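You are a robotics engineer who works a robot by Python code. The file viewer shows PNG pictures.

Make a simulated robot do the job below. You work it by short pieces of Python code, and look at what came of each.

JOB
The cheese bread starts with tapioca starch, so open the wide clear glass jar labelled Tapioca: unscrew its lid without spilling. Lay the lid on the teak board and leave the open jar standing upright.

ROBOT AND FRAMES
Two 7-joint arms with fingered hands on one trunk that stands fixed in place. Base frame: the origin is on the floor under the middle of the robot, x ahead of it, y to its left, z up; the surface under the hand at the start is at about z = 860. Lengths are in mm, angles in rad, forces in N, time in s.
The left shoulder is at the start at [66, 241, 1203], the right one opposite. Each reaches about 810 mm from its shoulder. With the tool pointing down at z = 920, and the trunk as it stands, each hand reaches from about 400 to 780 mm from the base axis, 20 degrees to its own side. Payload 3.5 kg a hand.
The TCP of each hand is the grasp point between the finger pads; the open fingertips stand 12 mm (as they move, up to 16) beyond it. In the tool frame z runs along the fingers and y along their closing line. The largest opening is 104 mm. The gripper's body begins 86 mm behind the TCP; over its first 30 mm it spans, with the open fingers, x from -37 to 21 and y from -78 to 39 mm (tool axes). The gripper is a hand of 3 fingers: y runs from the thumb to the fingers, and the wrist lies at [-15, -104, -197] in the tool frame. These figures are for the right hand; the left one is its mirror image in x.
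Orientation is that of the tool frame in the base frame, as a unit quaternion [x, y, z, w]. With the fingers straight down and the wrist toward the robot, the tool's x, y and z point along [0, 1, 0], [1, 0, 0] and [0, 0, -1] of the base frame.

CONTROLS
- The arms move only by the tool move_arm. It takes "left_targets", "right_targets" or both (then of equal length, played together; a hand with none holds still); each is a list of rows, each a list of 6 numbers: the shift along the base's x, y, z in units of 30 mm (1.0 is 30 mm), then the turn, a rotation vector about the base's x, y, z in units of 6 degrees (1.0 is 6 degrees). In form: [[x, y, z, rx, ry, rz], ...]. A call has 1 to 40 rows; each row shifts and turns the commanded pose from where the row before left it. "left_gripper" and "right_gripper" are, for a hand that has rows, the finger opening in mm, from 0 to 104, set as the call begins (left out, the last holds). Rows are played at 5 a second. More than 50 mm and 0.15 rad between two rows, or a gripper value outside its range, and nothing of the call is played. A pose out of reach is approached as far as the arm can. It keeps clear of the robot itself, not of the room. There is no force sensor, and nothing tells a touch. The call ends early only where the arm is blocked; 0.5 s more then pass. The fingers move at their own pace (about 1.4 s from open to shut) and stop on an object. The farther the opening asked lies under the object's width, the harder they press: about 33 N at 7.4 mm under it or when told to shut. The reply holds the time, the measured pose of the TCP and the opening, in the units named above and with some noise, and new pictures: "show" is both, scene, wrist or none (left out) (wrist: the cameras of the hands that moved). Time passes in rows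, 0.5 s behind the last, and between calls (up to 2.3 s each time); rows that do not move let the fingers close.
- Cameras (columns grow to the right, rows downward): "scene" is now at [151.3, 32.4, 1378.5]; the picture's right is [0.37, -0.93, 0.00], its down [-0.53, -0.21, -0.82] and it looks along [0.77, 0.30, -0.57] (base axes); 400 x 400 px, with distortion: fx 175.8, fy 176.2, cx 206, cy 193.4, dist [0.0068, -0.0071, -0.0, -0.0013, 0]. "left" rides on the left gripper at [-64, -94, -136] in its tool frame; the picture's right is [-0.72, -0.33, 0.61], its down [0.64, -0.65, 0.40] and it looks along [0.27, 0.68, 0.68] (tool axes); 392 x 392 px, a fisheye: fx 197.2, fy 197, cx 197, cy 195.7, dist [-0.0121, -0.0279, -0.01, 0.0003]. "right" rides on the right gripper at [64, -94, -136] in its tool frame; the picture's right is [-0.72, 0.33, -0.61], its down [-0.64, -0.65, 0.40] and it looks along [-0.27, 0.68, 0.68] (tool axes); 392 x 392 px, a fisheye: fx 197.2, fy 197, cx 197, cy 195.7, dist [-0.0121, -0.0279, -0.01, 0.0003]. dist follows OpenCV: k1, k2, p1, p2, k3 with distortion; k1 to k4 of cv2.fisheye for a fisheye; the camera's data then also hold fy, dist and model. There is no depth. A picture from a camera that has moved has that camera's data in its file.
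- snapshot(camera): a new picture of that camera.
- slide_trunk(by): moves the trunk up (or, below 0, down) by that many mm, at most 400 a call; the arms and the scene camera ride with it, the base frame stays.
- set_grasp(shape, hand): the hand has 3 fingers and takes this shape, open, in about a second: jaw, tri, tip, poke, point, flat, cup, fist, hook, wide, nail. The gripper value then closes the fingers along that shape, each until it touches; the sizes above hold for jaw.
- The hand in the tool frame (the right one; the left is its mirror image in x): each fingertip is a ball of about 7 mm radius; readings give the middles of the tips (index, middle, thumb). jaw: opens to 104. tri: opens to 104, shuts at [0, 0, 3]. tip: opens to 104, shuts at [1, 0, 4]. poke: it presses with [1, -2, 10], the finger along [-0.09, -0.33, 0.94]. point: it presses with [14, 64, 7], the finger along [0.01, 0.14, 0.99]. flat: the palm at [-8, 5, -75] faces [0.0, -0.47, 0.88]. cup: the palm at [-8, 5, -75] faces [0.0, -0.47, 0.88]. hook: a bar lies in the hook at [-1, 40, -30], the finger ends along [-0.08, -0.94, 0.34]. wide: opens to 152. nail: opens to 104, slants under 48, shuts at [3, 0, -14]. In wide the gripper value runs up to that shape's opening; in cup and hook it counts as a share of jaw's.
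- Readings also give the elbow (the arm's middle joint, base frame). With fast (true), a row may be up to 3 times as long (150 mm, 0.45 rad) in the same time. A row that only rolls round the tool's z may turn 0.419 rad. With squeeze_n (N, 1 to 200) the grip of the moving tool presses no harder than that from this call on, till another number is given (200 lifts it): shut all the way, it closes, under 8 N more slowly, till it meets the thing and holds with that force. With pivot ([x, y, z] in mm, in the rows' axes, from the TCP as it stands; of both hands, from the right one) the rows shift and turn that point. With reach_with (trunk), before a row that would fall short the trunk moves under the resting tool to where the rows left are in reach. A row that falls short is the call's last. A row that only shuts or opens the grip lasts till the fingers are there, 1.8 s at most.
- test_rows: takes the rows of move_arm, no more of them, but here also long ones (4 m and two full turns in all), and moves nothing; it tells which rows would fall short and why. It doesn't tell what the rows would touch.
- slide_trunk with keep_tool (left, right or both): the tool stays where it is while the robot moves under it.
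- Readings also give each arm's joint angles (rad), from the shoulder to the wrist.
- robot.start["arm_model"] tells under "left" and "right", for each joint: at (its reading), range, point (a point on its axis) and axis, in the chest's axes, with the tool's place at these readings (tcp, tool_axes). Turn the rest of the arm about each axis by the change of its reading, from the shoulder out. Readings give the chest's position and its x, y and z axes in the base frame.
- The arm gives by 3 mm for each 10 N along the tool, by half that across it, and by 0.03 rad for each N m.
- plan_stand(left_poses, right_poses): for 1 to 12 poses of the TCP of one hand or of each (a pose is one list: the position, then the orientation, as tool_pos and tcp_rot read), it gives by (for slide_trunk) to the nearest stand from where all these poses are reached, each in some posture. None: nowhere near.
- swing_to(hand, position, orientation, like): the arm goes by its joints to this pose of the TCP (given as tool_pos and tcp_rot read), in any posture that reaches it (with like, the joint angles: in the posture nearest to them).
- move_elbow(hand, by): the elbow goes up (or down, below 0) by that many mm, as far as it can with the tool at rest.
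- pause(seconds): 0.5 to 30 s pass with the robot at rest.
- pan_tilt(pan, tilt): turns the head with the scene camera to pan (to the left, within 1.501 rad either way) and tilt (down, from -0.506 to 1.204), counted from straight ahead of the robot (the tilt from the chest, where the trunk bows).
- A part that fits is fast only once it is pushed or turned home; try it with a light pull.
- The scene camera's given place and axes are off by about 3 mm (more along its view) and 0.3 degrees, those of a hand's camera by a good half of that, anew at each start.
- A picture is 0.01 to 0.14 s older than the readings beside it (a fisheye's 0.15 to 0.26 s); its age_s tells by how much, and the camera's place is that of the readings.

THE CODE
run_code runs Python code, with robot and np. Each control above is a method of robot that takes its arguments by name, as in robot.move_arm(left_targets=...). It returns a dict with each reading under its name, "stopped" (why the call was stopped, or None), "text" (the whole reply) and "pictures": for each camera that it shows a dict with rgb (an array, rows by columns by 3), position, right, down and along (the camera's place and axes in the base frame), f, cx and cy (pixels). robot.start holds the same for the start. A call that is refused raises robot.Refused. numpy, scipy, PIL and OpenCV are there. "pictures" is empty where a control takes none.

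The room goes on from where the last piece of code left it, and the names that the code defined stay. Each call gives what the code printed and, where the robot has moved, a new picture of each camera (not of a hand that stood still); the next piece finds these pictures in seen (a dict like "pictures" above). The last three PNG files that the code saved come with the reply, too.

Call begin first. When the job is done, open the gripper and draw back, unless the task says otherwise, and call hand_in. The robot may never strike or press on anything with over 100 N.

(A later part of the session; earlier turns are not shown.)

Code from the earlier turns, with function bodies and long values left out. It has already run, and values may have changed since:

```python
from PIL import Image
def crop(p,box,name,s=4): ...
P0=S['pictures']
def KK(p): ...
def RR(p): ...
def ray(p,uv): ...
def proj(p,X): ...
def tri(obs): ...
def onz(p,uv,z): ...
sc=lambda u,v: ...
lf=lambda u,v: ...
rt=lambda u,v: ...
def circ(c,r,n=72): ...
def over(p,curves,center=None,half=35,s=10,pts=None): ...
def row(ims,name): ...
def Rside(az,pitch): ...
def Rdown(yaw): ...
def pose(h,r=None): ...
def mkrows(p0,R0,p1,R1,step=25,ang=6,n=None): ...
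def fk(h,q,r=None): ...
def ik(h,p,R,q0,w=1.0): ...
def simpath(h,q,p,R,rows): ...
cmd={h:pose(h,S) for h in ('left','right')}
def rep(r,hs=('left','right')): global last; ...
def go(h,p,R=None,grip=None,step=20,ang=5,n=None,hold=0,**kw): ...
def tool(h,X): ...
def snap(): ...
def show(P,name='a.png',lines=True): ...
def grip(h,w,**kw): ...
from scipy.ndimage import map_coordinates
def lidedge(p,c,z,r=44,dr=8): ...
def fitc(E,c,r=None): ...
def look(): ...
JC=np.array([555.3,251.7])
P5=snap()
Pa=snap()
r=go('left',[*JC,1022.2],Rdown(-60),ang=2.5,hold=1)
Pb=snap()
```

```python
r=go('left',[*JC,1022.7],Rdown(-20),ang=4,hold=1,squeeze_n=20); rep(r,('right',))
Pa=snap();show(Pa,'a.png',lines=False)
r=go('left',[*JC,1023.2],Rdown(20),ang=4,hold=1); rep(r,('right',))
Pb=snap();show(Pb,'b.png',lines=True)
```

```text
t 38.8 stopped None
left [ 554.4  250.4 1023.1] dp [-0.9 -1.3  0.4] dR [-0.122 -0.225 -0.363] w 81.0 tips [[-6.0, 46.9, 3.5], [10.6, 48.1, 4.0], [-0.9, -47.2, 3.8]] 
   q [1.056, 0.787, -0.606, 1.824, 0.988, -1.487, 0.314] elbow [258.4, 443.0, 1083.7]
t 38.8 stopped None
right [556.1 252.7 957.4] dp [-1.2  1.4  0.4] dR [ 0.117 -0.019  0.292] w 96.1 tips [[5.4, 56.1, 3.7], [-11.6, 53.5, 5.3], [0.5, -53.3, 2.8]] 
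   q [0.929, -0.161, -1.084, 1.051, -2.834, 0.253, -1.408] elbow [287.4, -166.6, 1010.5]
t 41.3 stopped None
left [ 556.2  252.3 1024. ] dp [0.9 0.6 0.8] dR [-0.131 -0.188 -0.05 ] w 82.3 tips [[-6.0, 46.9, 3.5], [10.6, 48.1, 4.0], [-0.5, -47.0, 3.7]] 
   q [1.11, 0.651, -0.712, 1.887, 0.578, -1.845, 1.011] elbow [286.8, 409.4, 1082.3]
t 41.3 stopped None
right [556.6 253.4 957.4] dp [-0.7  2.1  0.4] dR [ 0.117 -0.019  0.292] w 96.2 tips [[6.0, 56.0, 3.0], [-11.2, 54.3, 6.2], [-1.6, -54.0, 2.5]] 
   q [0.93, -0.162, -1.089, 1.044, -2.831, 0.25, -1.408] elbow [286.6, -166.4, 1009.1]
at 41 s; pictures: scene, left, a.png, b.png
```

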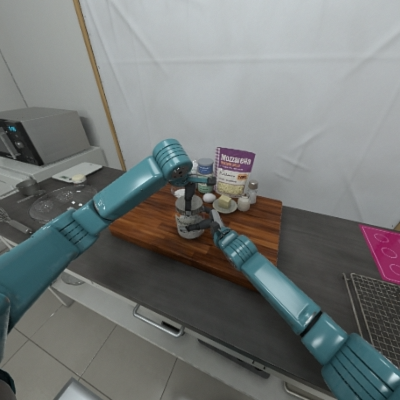

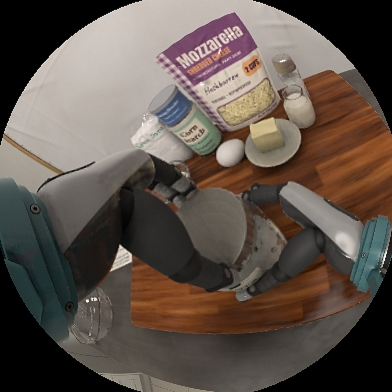

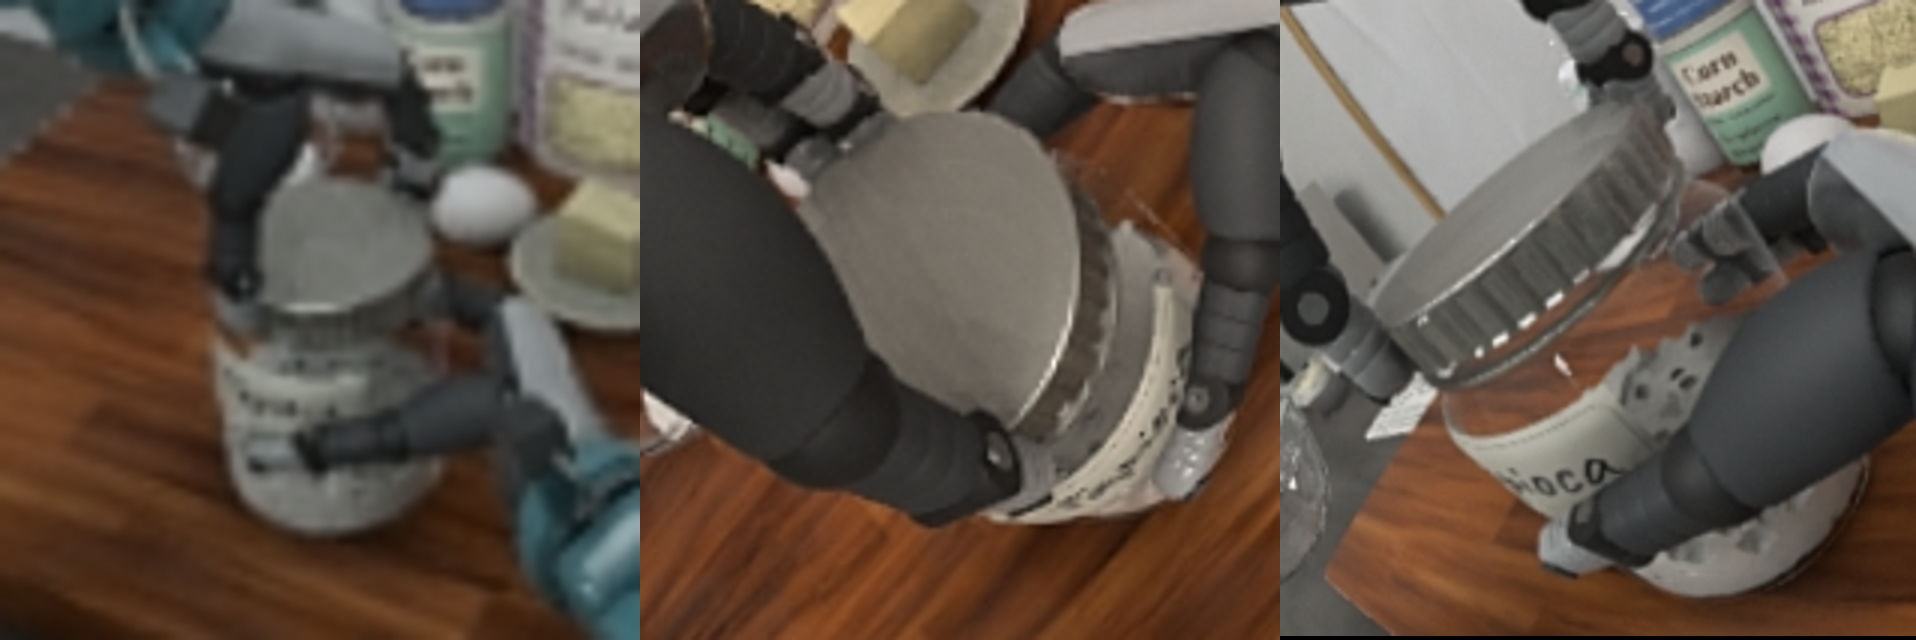

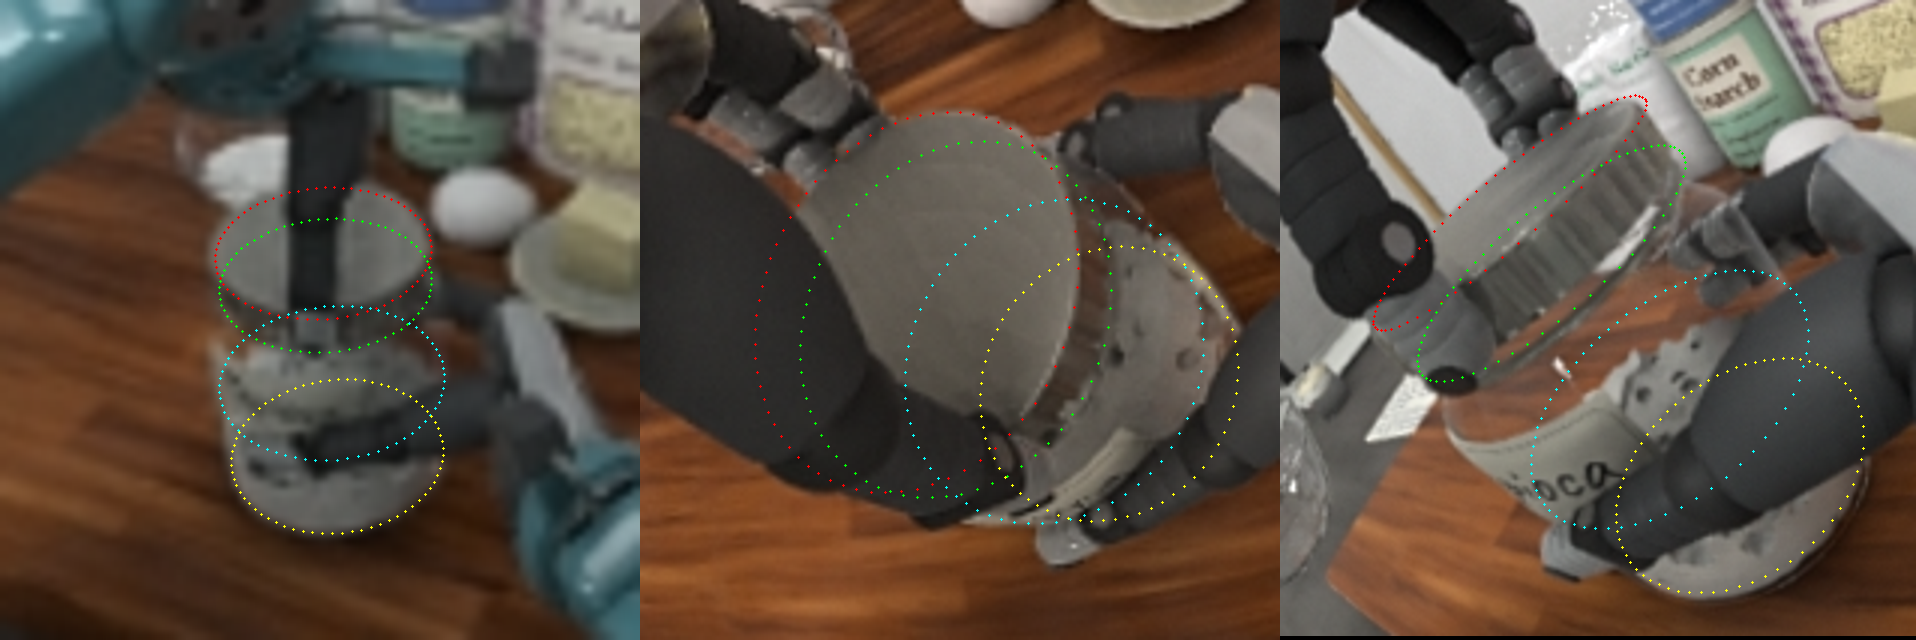

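```python
def regrip(z):
    grip('left',104)
    go('left',[*JC,z],Rdown(-90),ang=7,hold=1)
    grip('left',70,squeeze_n=8)
    go('left',cmd['left'][0],grip=0,squeeze_n=18,hold=2)
def stroke(z1,yaw=20):
    r=go('left',[*JC,z1],Rdown(yaw),ang=4.5,hold=1); rep(r,('right',))
regrip(1023.2)
Pa=snap();show(Pa,'a.png',lines=True)
stroke(1024.5)
Pb=snap();show(Pb,'b.png',lines=True)
```

```text
t 46.5 stopped None
left [ 555.2  251.4 1024.1] dp [-0.1 -0.3  0.9] dR [-0.16  -0.028 -0.209] w 96.9 tips [[-5.9, 57.9, 3.1], [10.5, 58.7, 3.7], [0.3, -59.0, 0.2]] 
   q [1.11, 0.651, -0.71, 1.887, 0.581, -1.848, 1.009] elbow [287.2, 405.2, 1084.0]
t 50.4 stopped None
left [ 556.1  251.9 1025.9] dp [0.8 0.2 2.7] dR [-0.     0.115 -0.115] w 96.9 tips [[-5.9, 57.9, 3.1], [10.5, 58.7, 3.7], [0.3, -59.0, 0.2]] 
   q [1.295, 0.599, -0.648, 1.143, 1.571, -1.772, -1.126] elbow [312.5, 398.8, 1121.3]
t 52.0 stopped None
left [ 556.2  253.2 1025. ] dp [0.9 1.5 1.8] dR [ 0.115  0.115 -0.   ] w 81.8 tips [[-6.1, 49.0, 5.5], [11.5, 49.8, 4.4], [0.3, -47.2, 3.1]] 
   q [1.295, 0.6, -0.648, 1.141, 1.569, -1.773, -1.126] elbow [309.6, 394.8, 1124.3]
t 52.8 stopped None
left [ 556.1  253.3 1025.1] dp [0.8 1.6 1.9] dR [ 0.229  0.115 -0.   ] w 80.6 tips [[-5.8, 48.3, 5.4], [11.3, 48.3, 4.7], [0.8, -47.6, 2.7]] 
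   q [1.295, 0.6, -0.648, 1.141, 1.569, -1.773, -1.126] elbow [311.1, 396.1, 1122.5]
t 58.2 stopped None
left [ 556.4  250.8 1026.9] dp [ 1.1 -0.9  2.4] dR [ 0.347 -0.103 -0.05 ] w 79.7 tips [[-5.1, 48.8, 4.2], [11.2, 50.1, 4.7], [0.4, -46.3, 2.8]] 
   q [1.127, 0.656, -0.726, 1.888, 0.586, -1.852, 1.018] elbow [286.3, 407.3, 1087.2]
t 58.2 stopped None
right [556.4 252.  957.8] dp [-0.9  0.7  0.8] dR [0.231 0.124 0.504] w 96.2 tips [[5.8, 55.6, 3.4], [-11.1, 54.6, 5.6], [0.0, -54.2, 2.9]] 
   q [0.93, -0.161, -1.087, 1.045, -2.829, 0.251, -1.408] elbow [284.8, -168.5, 1006.8]
at 58 s; pictures: scene, a.png, b.png
```

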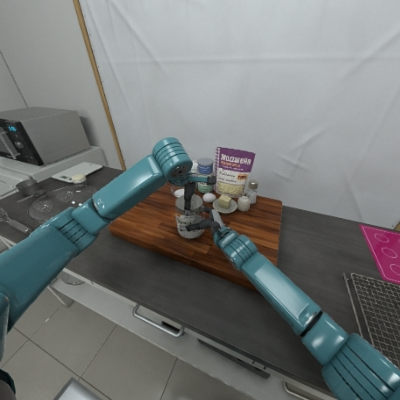

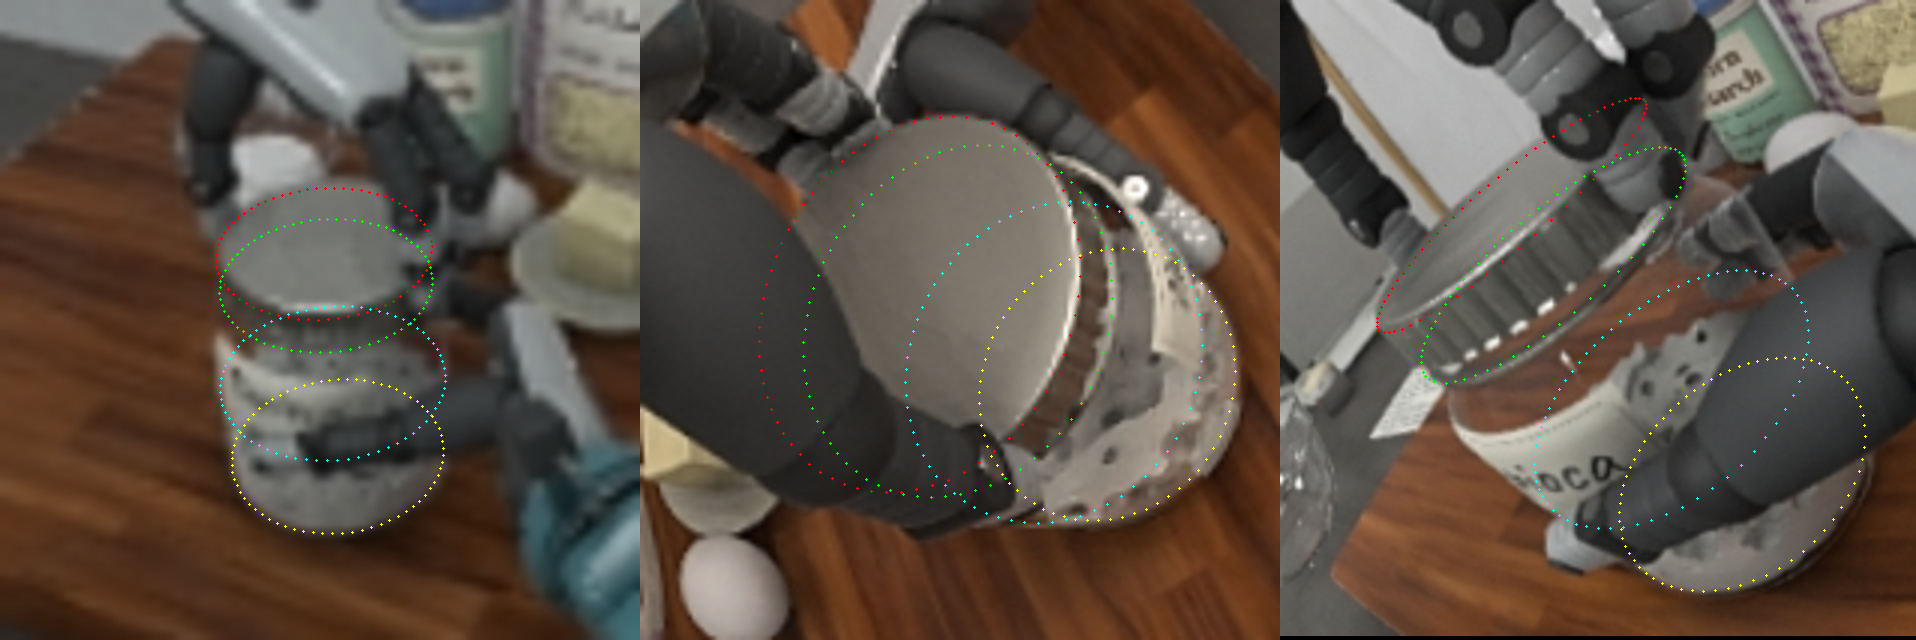

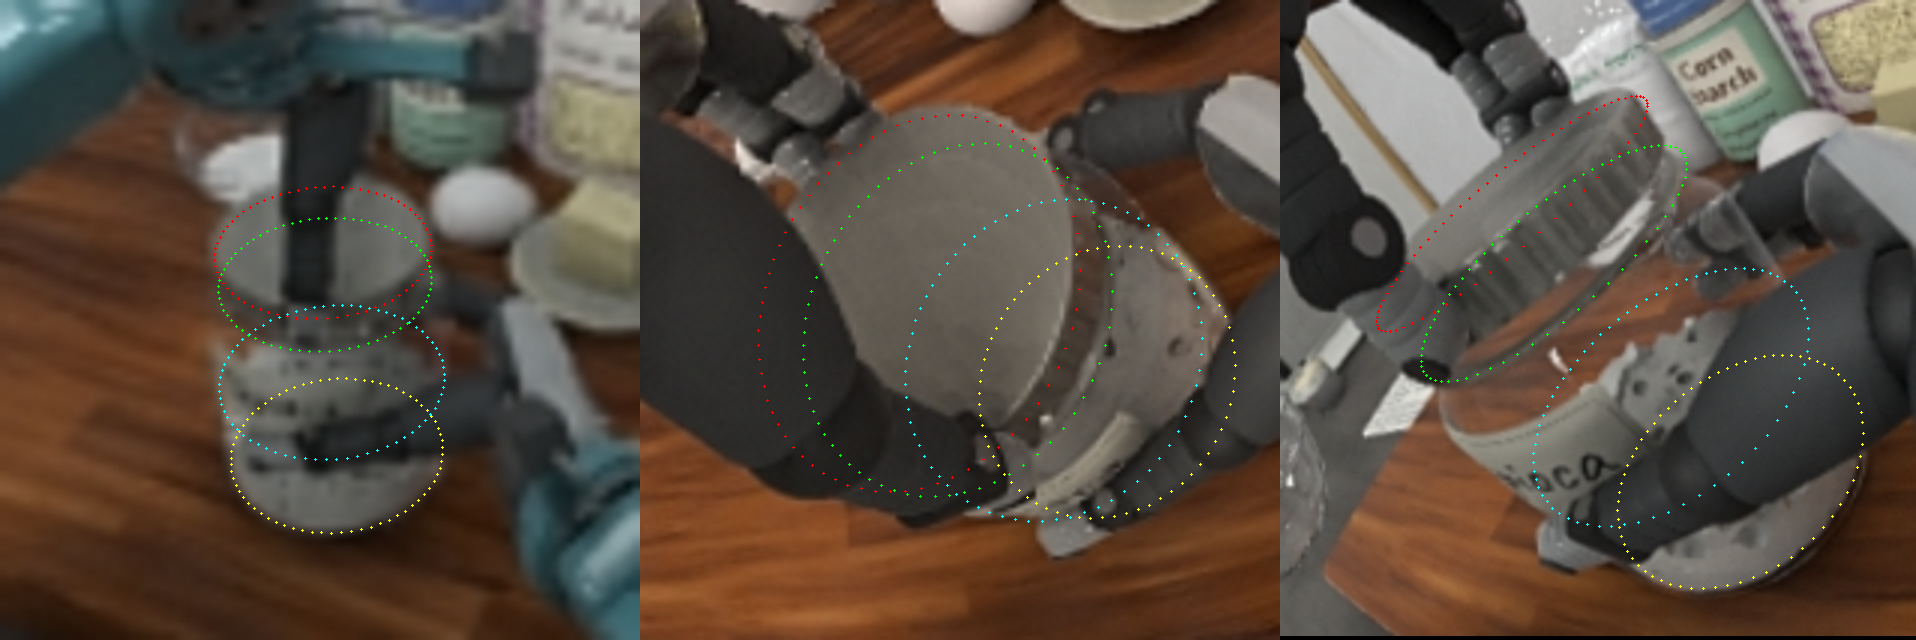

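```python
def rc(P): 
    im=Image.fromarray(np.asarray(P['right']['rgb']).astype(np.uint8)).crop((75,105,235,265)); return im.resize((800,800),Image.BICUBIC)
def pulltest(dz=4):
    robot.pause(seconds=0.5);A=snap()
    p=cmd['left'][0].copy()
    r=go('left',p+[0,0,dz],n=3,hold=2); rep(r,('right',))
    B=snap();row([rc(A),rc(B)],'a.png');return p
p_before=pulltest()
```

```text
t 59.8 stopped None
left [ 556.5  251.1 1027.3] dp [ 1.2 -0.6 -1.2] dR [ 0.413 -0.009 -0.209] w 79.5 tips [[-5.1, 48.8, 4.2], [11.2, 50.1, 4.7], [0.4, -46.3, 2.8]] 
   q [1.131, 0.654, -0.726, 1.887, 0.588, -1.855, 1.014] elbow [287.8, 407.6, 1085.4]
t 59.8 stopped None
right [556.5 252.4 958.2] dp [-0.8  1.1  1.2] dR [0.117 0.079 0.163] w 96.2 tips [[5.8, 55.6, 3.4], [-11.1, 54.6, 5.6], [0.0, -54.2, 2.9]] 
   q [0.929, -0.162, -1.084, 1.049, -2.833, 0.251, -1.408] elbow [285.6, -167.2, 1008.2]
at 60 s; pictures: scene, a.png
```

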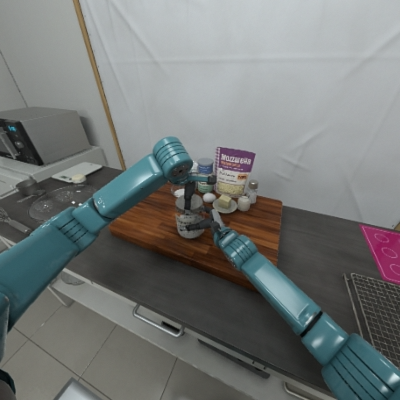

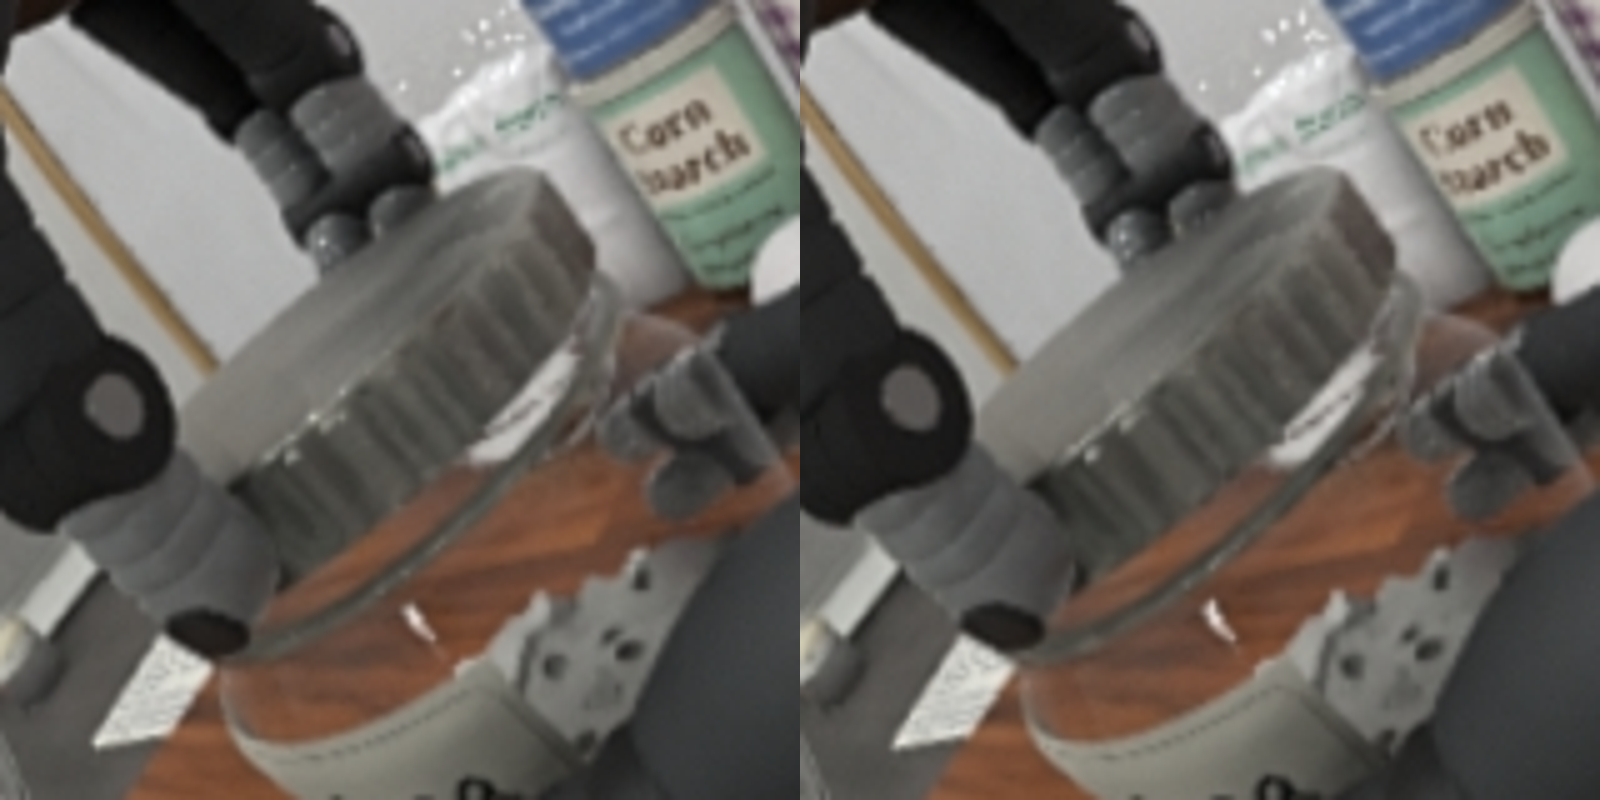

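```python
go('left',[*JC,1025.5],n=2)
regrip(1025.5)
stroke(1028)
Pb=snap();show(Pb,'b.png',lines=True)
p_before=pulltest()
```

```text
t 60.5 stopped None
left [ 555.   252.  1025.8] dp [-0.3  0.3  0.3] dR [ 0.282 -0.197 -0.05 ] w 79.7 tips [[-5.1, 48.8, 4.2], [11.2, 50.1, 4.7], [0.4, -46.3, 2.8]] 
   q [1.126, 0.656, -0.726, 1.89, 0.585, -1.852, 1.016] elbow [288.2, 406.9, 1083.3]
t 61.8 stopped None
left [ 554.   251.  1027.5] dp [-1.3 -0.7  2. ] dR [ 0.347 -0.103 -0.05 ] w 102.9 tips [[-6.1, 57.8, 3.0], [11.5, 58.7, 4.0], [-0.1, -59.9, 1.6]] 
   q [1.127, 0.654, -0.726, 1.89, 0.586, -1.855, 1.018] elbow [288.2, 406.9, 1083.3]
t 65.4 stopped None
left [ 554.8  252.  1029.4] dp [-0.5  0.3  3.9] dR [-0.344 -0.115 -0.115] w 102.9 tips [[-6.1, 57.8, 3.0], [11.5, 58.7, 4.0], [-0.1, -59.9, 1.6]] 
   q [1.3, 0.613, -0.665, 1.154, 1.593, -1.759, -1.121] elbow [311.9, 400.5, 1126.2]
t 66.5 stopped None
left [ 555.4  252.2 1026.9] dp [0.1 0.5 1.4] dR [ 0.    -0.115 -0.458] w 81.8 tips [[-5.8, 47.0, 4.4], [10.5, 47.1, 4.3], [-0.7, -50.4, 2.5]] 
   q [1.304, 0.609, -0.667, 1.147, 1.592, -1.763, -1.127] elbow [311.5, 398.8, 1125.0]
t 67.3 stopped None
left [ 555.3  252.1 1027. ] dp [0.  0.4 1.5] dR [-0.115 -0.115 -0.229] w 82.3 tips [[-5.4, 46.1, 4.6], [10.5, 47.1, 4.3], [-0.2, -48.9, 3.3]] 
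   q [1.304, 0.611, -0.667, 1.148, 1.592, -1.763, -1.126] elbow [311.5, 398.8, 1125.0]
t 72.7 stopped None
left [ 556.8  251.  1029.7] dp [ 1.5 -0.7  1.7] dR [-0.197 -0.282 -0.209] w 78.8 tips [[-6.2, 46.3, 3.9], [10.5, 47.3, 3.9], [0.2, -47.7, 2.6]] 
   q [1.143, 0.67, -0.74, 1.887, 0.611, -1.838, 1.028] elbow [285.7, 415.2, 1091.6]
t 72.7 stopped None
right [555.4 252.3 957.5] dp [-1.9  1.   0.5] dR [ 0.345 -0.148  0.193] w 96.2 tips [[5.8, 55.6, 3.4], [-11.1, 54.6, 5.6], [0.0, -54.2, 2.9]] 
   q [0.925, -0.164, -1.082, 1.042, -2.838, 0.248, -1.41] elbow [285.3, -165.6, 1008.7]
t 74.3 stopped None
left [ 557.2  251.3 1032.7] dp [ 1.9 -0.4  0.7] dR [-0.066 -0.094 -0.209] w 78.8 tips [[-6.2, 46.3, 3.9], [9.5, 47.9, 4.3], [0.2, -47.7, 2.6]] 
   q [1.154, 0.665, -0.74, 1.881, 0.613, -1.848, 1.025] elbow [287.6, 412.1, 1092.7]
t 74.3 stopped None
right [555.6 251.9 957.3] dp [-1.7  0.6  0.3] dR [0.295 0.03  0.227] w 96.2 tips [[5.8, 55.6, 3.4], [-11.1, 54.6, 5.6], [0.0, -54.2, 2.9]] 
   q [0.927, -0.164, -1.084, 1.044, -2.836, 0.248, -1.408] elbow [285.3, -165.6, 1008.7]
at 74 s; pictures: scene, left, b.png, a.png
```

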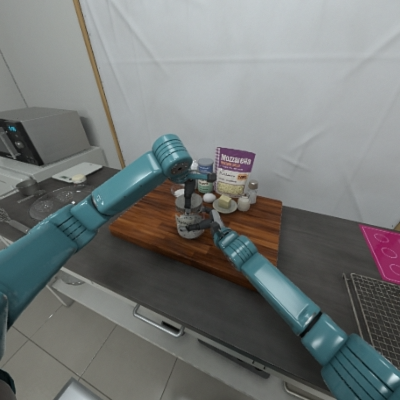

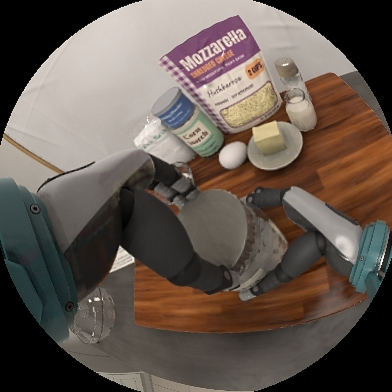

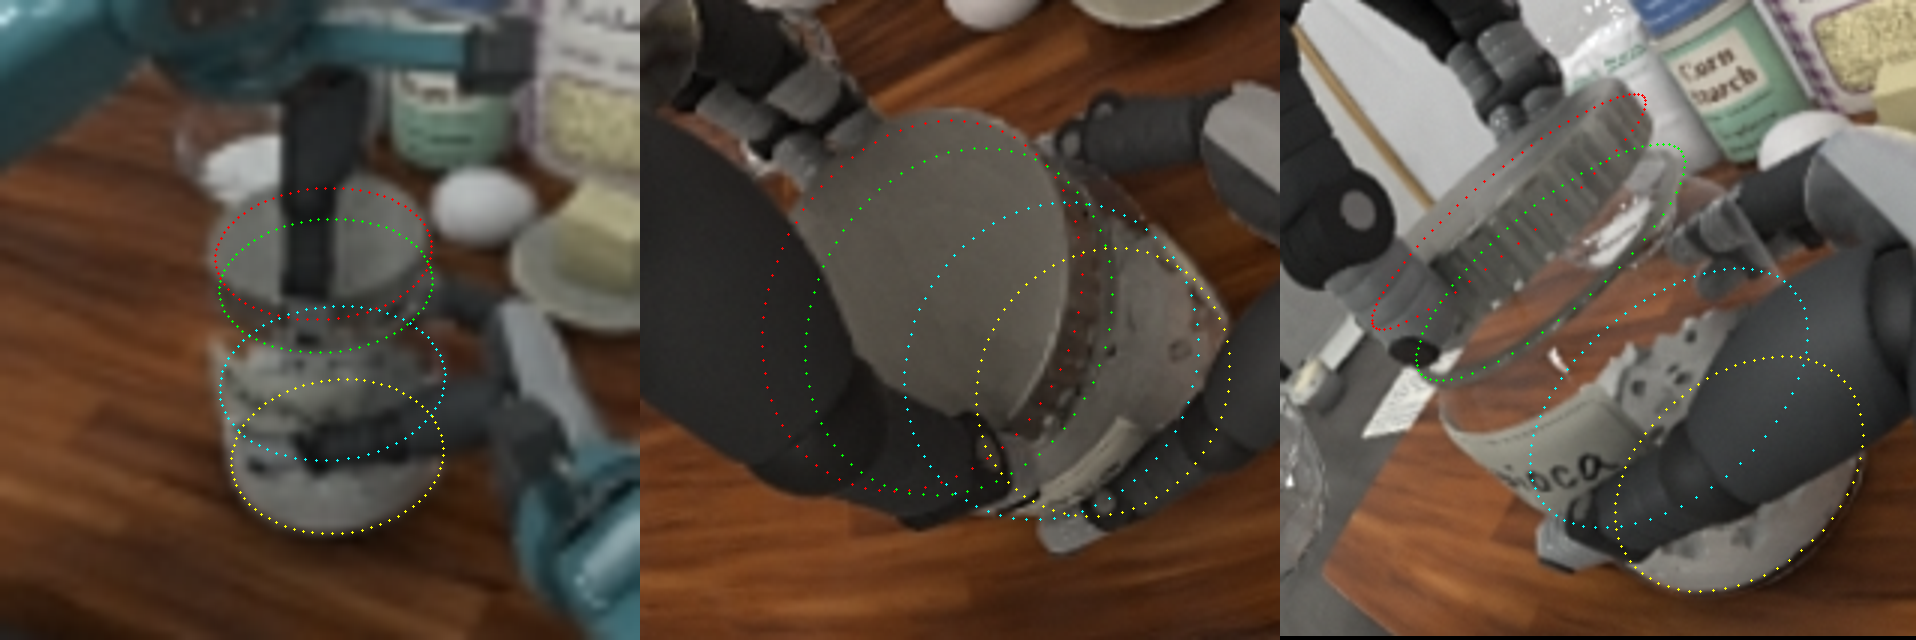

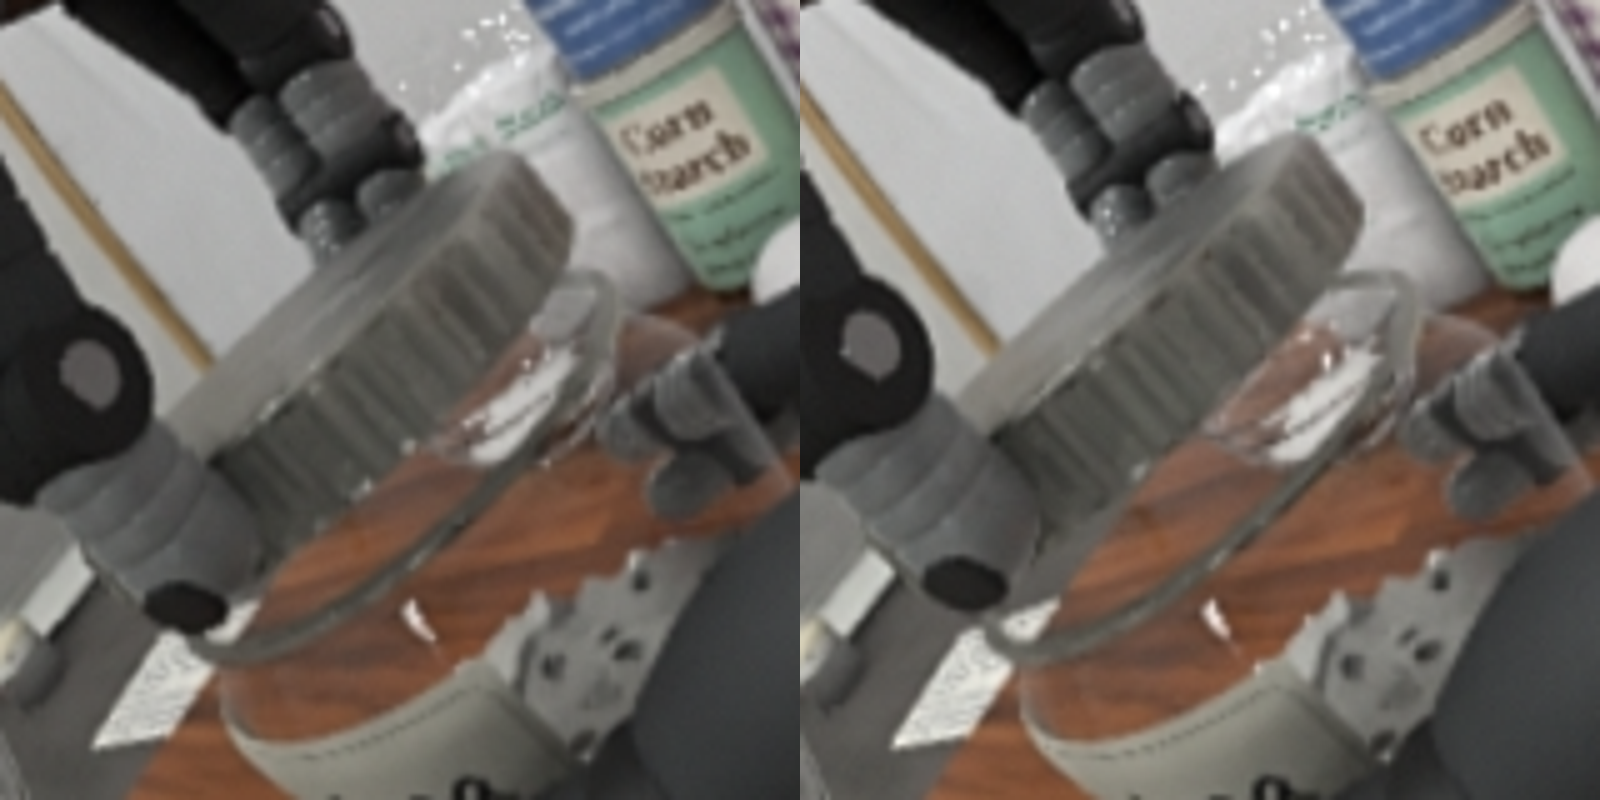

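```python
r=go('left',[*JC,1048],step=4); 
r=go('left',[*JC,1068],step=7,hold=2); rep(r,('right',))
P6=snap()
def lidc(dz_top=-8.0):
    p,R=pose('left');t=np.linspace(0,2*np.pi,72)
    return [tool('left',np.c_[44*np.cos(t),44*np.sin(t),0*t+dz_top]),tool('left',np.c_[44*np.cos(t),44*np.sin(t),0*t+dz_top+16.5])]
c=pose('left')[0]
row([over(P6['scene'],lidc(-6),c,half=40,s=8),over(P6['left'],lidc(-6),c,half=64,s=5),over(P6['right'],lidc(-6),c,half=80,s=4)],'a.png')
Image.fromarray(P6['right']['rgb']).resize((980,980),Image.BICUBIC).save('b.png')
```

```text
t 75.5 stopped None
left [ 554.5  250.7 1048.9] dp [-0.8 -1.   0.9] dR [-0.066 -0.094 -0.209] w 81.6 tips [[-6.2, 46.3, 3.9], [11.4, 46.4, 4.4], [0.3, -48.7, 3.4]] 
   q [1.187, 0.658, -0.726, 1.883, 0.632, -1.885, 1.016] elbow [294.0, 410.3, 1103.5]
t 76.6 stopped None
left [ 555.7  251.8 1070.3] dp [0.4 0.1 2.3] dR [-0.066 -0.094 -0.209] w 81.1 tips [[-6.2, 46.3, 3.9], [11.4, 46.4, 4.4], [-1.0, -48.8, 3.4]] 
   q [1.274, 0.679, -0.77, 1.868, 0.702, -1.897, 1.037] elbow [299.8, 415.2, 1120.4]
t 76.6 stopped None
right [555.6 251.9 957.3] dp [-1.7  0.6  0.3] dR [ 0.409 -0.084  0.242] w 96.2 tips [[5.8, 55.6, 3.4], [-11.1, 54.6, 5.6], [0.0, -54.2, 2.9]] 
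   q [0.927, -0.162, -1.084, 1.047, -2.834, 0.25, -1.408] elbow [284.8, -165.3, 1007.2]
at 77 s; pictures: scene, left, a.png, b.png
```

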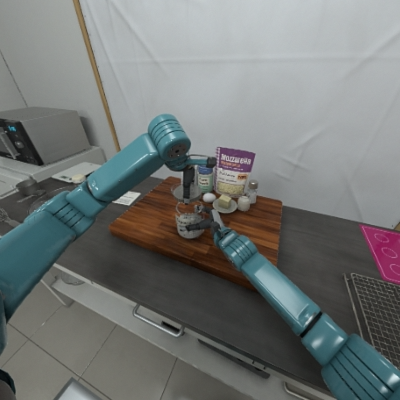

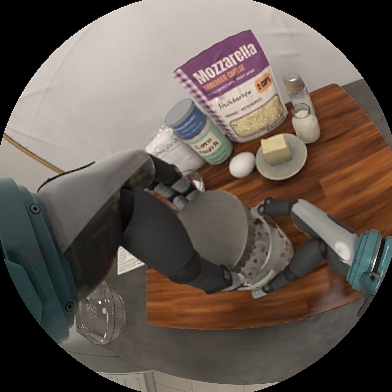

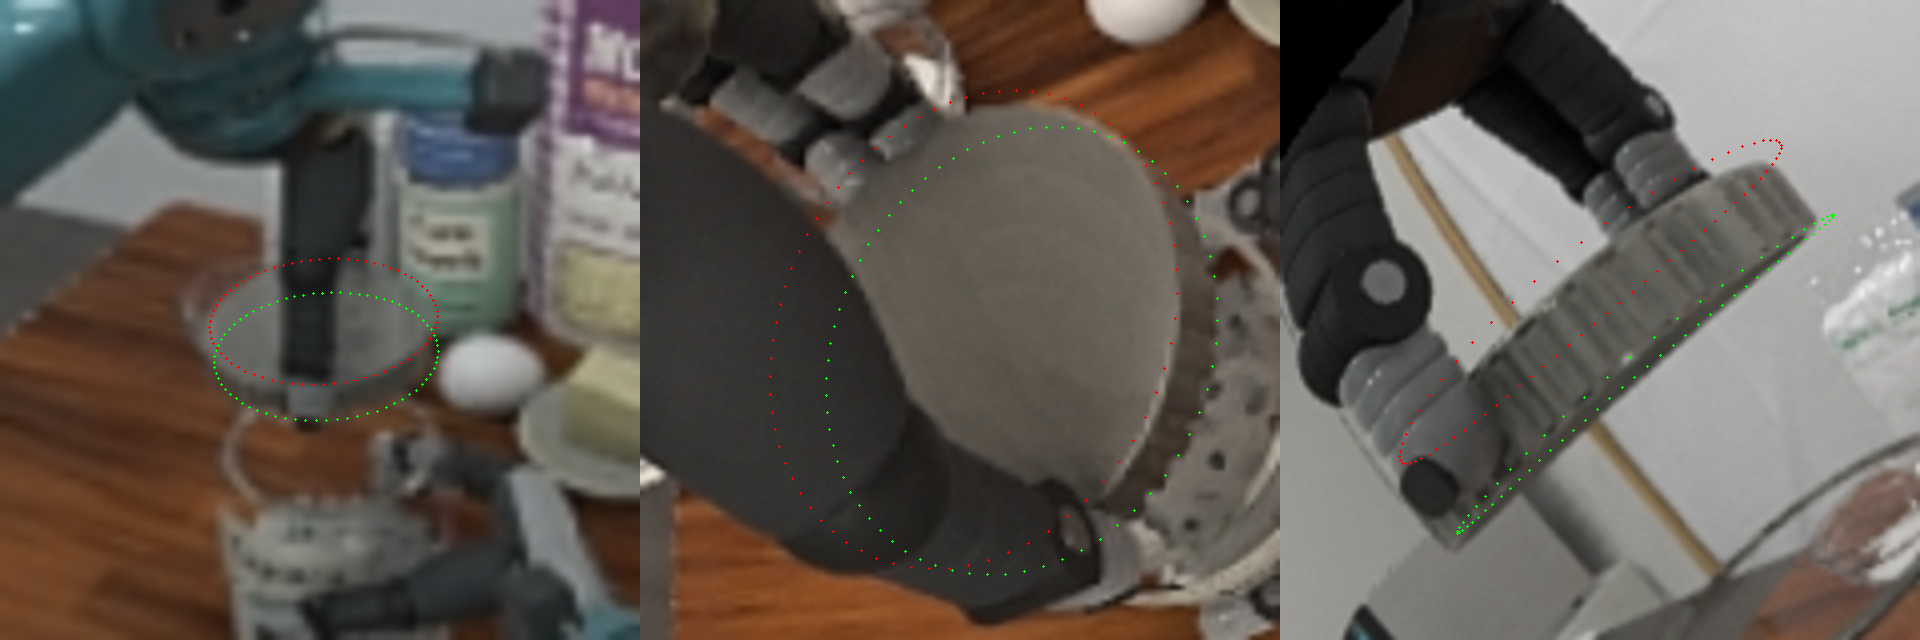

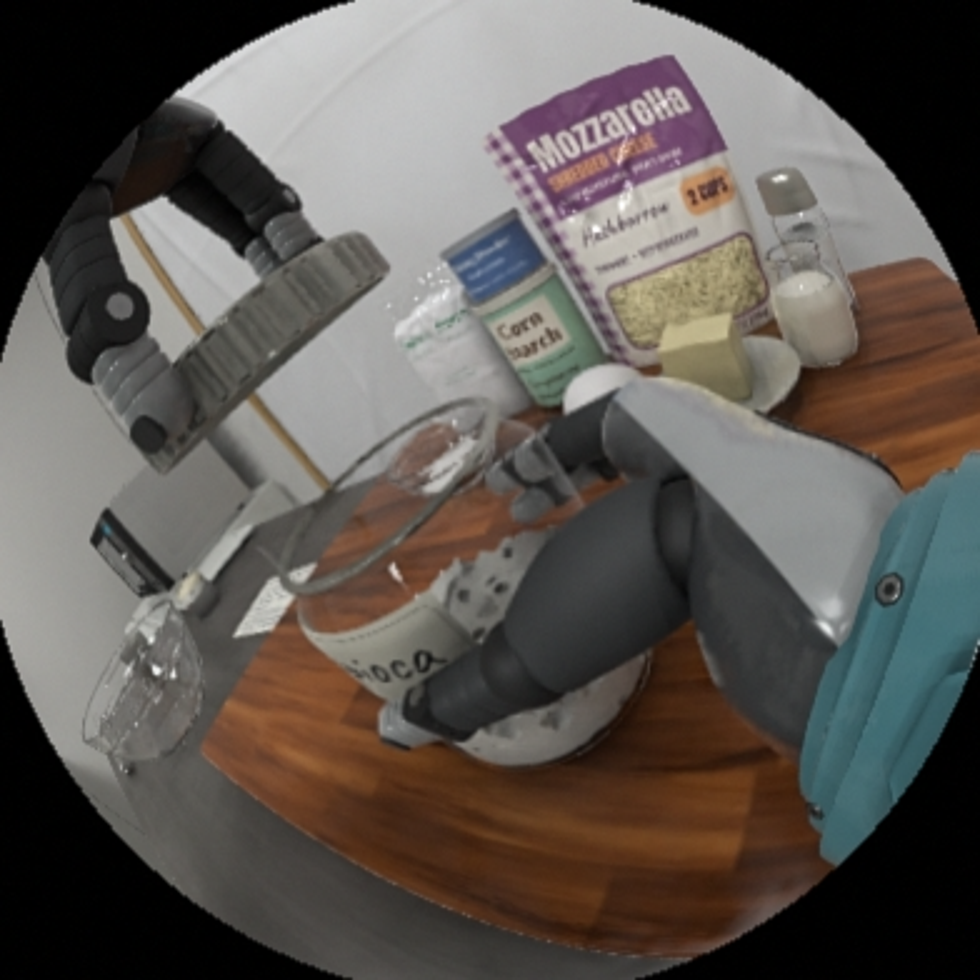

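```python
L=np.array([560.,410.])
r=go('left',[*L,1068],Rdown(-20),step=14,ang=4)
r=robot.pause(seconds=0.8);rep(r,('left',));V1=snap()
r=go('left',[*L,960],step=14)
r=robot.pause(seconds=0.8);rep(r,('left',));V2=snap()
def samp(p,X):
    uv=proj(p,X);g=np.asarray(p['rgb']).astype(float)[...,0];return map_coordinates(g,[uv[:,1],uv[:,0]],order=1)
def sweep(pa,pb,xr,yr):
    gx,gy=np.meshgrid(np.arange(*xr,1.5),np.arange(*yr,1.5));out=[]
    for z in np.arange(895,920,.5):
        X=np.c_[gx.ravel(),gy.ravel(),np.full(gx.size,z)];out.append((np.corrcoef(samp(pa,X),samp(pb,X))[0,1],z))
    return max(out)
print(sweep(P0['left'],P0['right'],(480,640),(0,150)))
print(sweep(P0['left'],P0['scene'],(480,640),(380,500)))
print(sweep(P0['left'],V2['left'],(470,570),(310,350)))
print(sweep(V1['left'],V2['left'],(470,570),(310,350)))
print(sweep(P0['left'],V2['right'],(480,520),(330,380)))
print(sweep(P0['left'],V1['right'],(480,540),(330,400)))
Image.fromarray(V2['right']['rgb']).resize((980,980),Image.BICUBIC).save('b.png')
```

```text
t 79.5 stopped None
left [ 559.7  411.9 1069.2] dp [-0.3  1.9  1.2] dR [ 0.     0.    -0.044] w 81.8 tips [[-6.2, 46.3, 3.9], [10.7, 48.0, 4.7], [0.0, -49.2, 2.7]] 
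   q [1.155, 1.037, -0.539, 1.508, 1.292, -1.44, -0.094] elbow [221.4, 493.4, 1141.1]
t 80.3 stopped None
left [ 559.8  409.1 1069.3] dp [-0.2 -0.9  1.3] dR [ 0.028  0.16  -0.363] w 81.8 tips [[-6.2, 46.3, 3.9], [10.7, 48.0, 4.7], [0.0, -49.2, 2.7]] 
   q [1.157, 1.035, -0.539, 1.506, 1.295, -1.442, -0.103] elbow [217.4, 489.6, 1137.5]
t 82.3 stopped None
left [560.6 410.2 962.8] dp [0.6 0.2 2.8] dR [ 0.028  0.16  -0.363] w 81.7 tips [[-5.7, 45.8, 5.2], [11.1, 46.6, 4.6], [-1.2, -48.5, 2.2]] 
   q [0.88, 1.051, -0.541, 1.525, 1.26, -1.178, -0.138] elbow [194.4, 494.8, 1102.1]
t 83.1 stopped None
left [560.6 410.  963.2] dp [0.6 0.  3.2] dR [ 0.028  0.16  -0.363] w 81.7 tips [[-5.7, 45.8, 5.2], [11.1, 46.6, 4.6], [-1.2, -48.5, 2.2]] 
   q [0.881, 1.052, -0.541, 1.525, 1.26, -1.18, -0.136] elbow [194.4, 494.8, 1102.1]
(np.float64(0.9863220467230359), np.float64(911.0))
(np.float64(0.9823961274913217), np.float64(906.0))
(np.float64(0.9640124941023552), np.float64(907.0))
(np.float64(0.9906623555406396), np.float64(907.5))
(np.float64(0.8725129171379946), np.float64(912.0))
(np.float64(0.4793522748310751), np.float64(906.5))
at 83 s; pictures: scene, left, b.png
```

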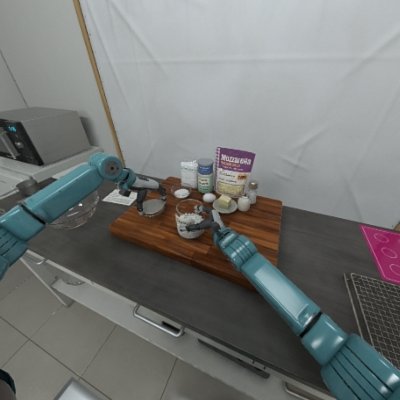

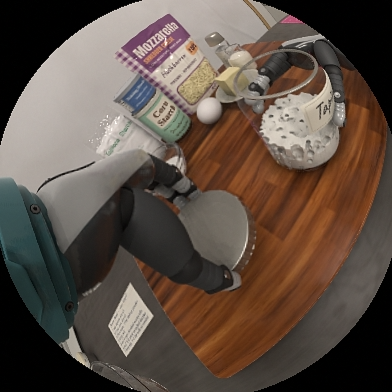

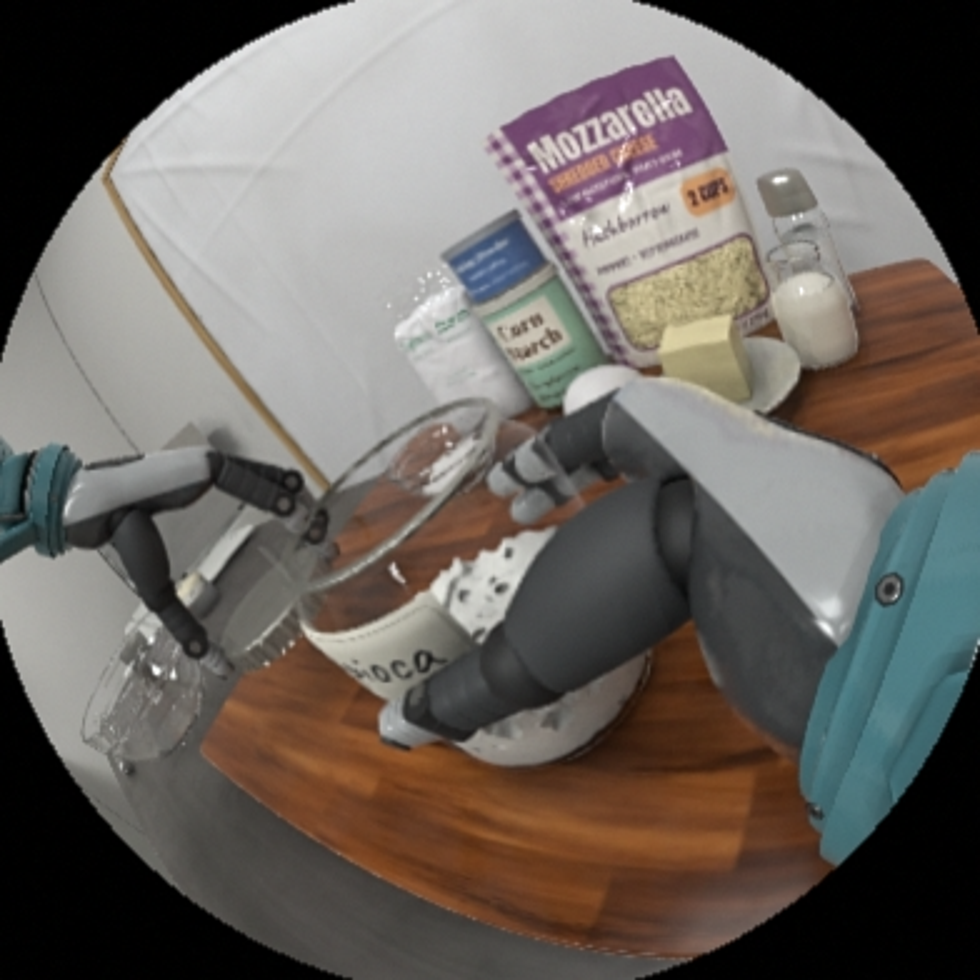

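```python
r=go('left',[*L,927],step=8,hold=1)
for z in (924,921.5,919,917,915):
    r=go('left',[*L,z],n=2,hold=1)
    if pose('left')[0][2]-z>4.5: break
robot.pause(seconds=0.5)
P7=snap();c=pose('left')[0]
row([over(P7['scene'],[],c,half=40,s=8),over(P7['left'],[],c,half=80,s=4),over(P7['right'],[],c,half=40,s=8)],'a.png')
```

```text
t 84.5 stopped None
left [560.5 411.2 929.1] dp [0.5 1.2 2.1] dR [ 0.028  0.16  -0.363] w 81.7 tips [[-5.7, 45.8, 5.2], [11.1, 46.6, 4.6], [-0.7, -48.8, 2.5]] 
   q [0.843, 1.044, -0.586, 1.491, 1.257, -1.089, -0.157] elbow [192.1, 494.2, 1095.5]
t 85.2 stopped None
left [561.8 410.5 926.1] dp [1.8 0.5 2.1] dR [ 0.028  0.16  -0.363] w 81.7 tips [[-5.7, 45.8, 5.2], [11.1, 46.6, 4.6], [-0.1, -48.4, 2.3]] 
   q [0.84, 1.038, -0.586, 1.484, 1.255, -1.084, -0.164] elbow [191.9, 495.8, 1092.3]
t 85.9 stopped None
left [561.9 409.7 923. ] dp [ 1.9 -0.3  1.5] dR [ 0.028  0.16  -0.363] w 81.6 tips [[-5.7, 45.8, 5.2], [11.1, 46.6, 4.6], [-0.4, -48.9, 3.4]] 
   q [0.836, 1.037, -0.588, 1.482, 1.253, -1.079, -0.164] elbow [193.6, 488.4, 1092.5]
t 86.6 stopped None
left [561.  410.8 922. ] dp [1.  0.8 3. ] dR [ 0.028  0.16  -0.363] w 81.7 tips [[-5.7, 45.8, 5.2], [11.1, 46.6, 4.6], [-0.4, -48.9, 3.4]] 
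   q [0.829, 1.037, -0.588, 1.484, 1.251, -1.073, -0.164] elbow [192.4, 493.4, 1094.4]
t 87.3 stopped None
left [560.  408.5 918.6] dp [ 0.  -1.5  1.6] dR [ 0.028  0.16  -0.363] w 81.7 tips [[-5.7, 45.8, 5.2], [11.1, 46.6, 4.6], [-0.4, -48.9, 3.4]] 
   q [0.826, 1.037, -0.588, 1.484, 1.25, -1.068, -0.164] elbow [190.5, 491.4, 1092.4]
t 88.0 stopped None
left [561.2 407.8 917.5] dp [ 1.2 -2.2  2.5] dR [ 0.028  0.16  -0.363] w 81.7 tips [[-5.7, 45.8, 5.2], [11.1, 46.6, 4.6], [-0.4, -48.9, 3.4]] 
   q [0.826, 1.031, -0.59, 1.478, 1.248, -1.065, -0.166] elbow [192.8, 491.9, 1088.8]
at 89 s; pictures: scene, left, a.png
```

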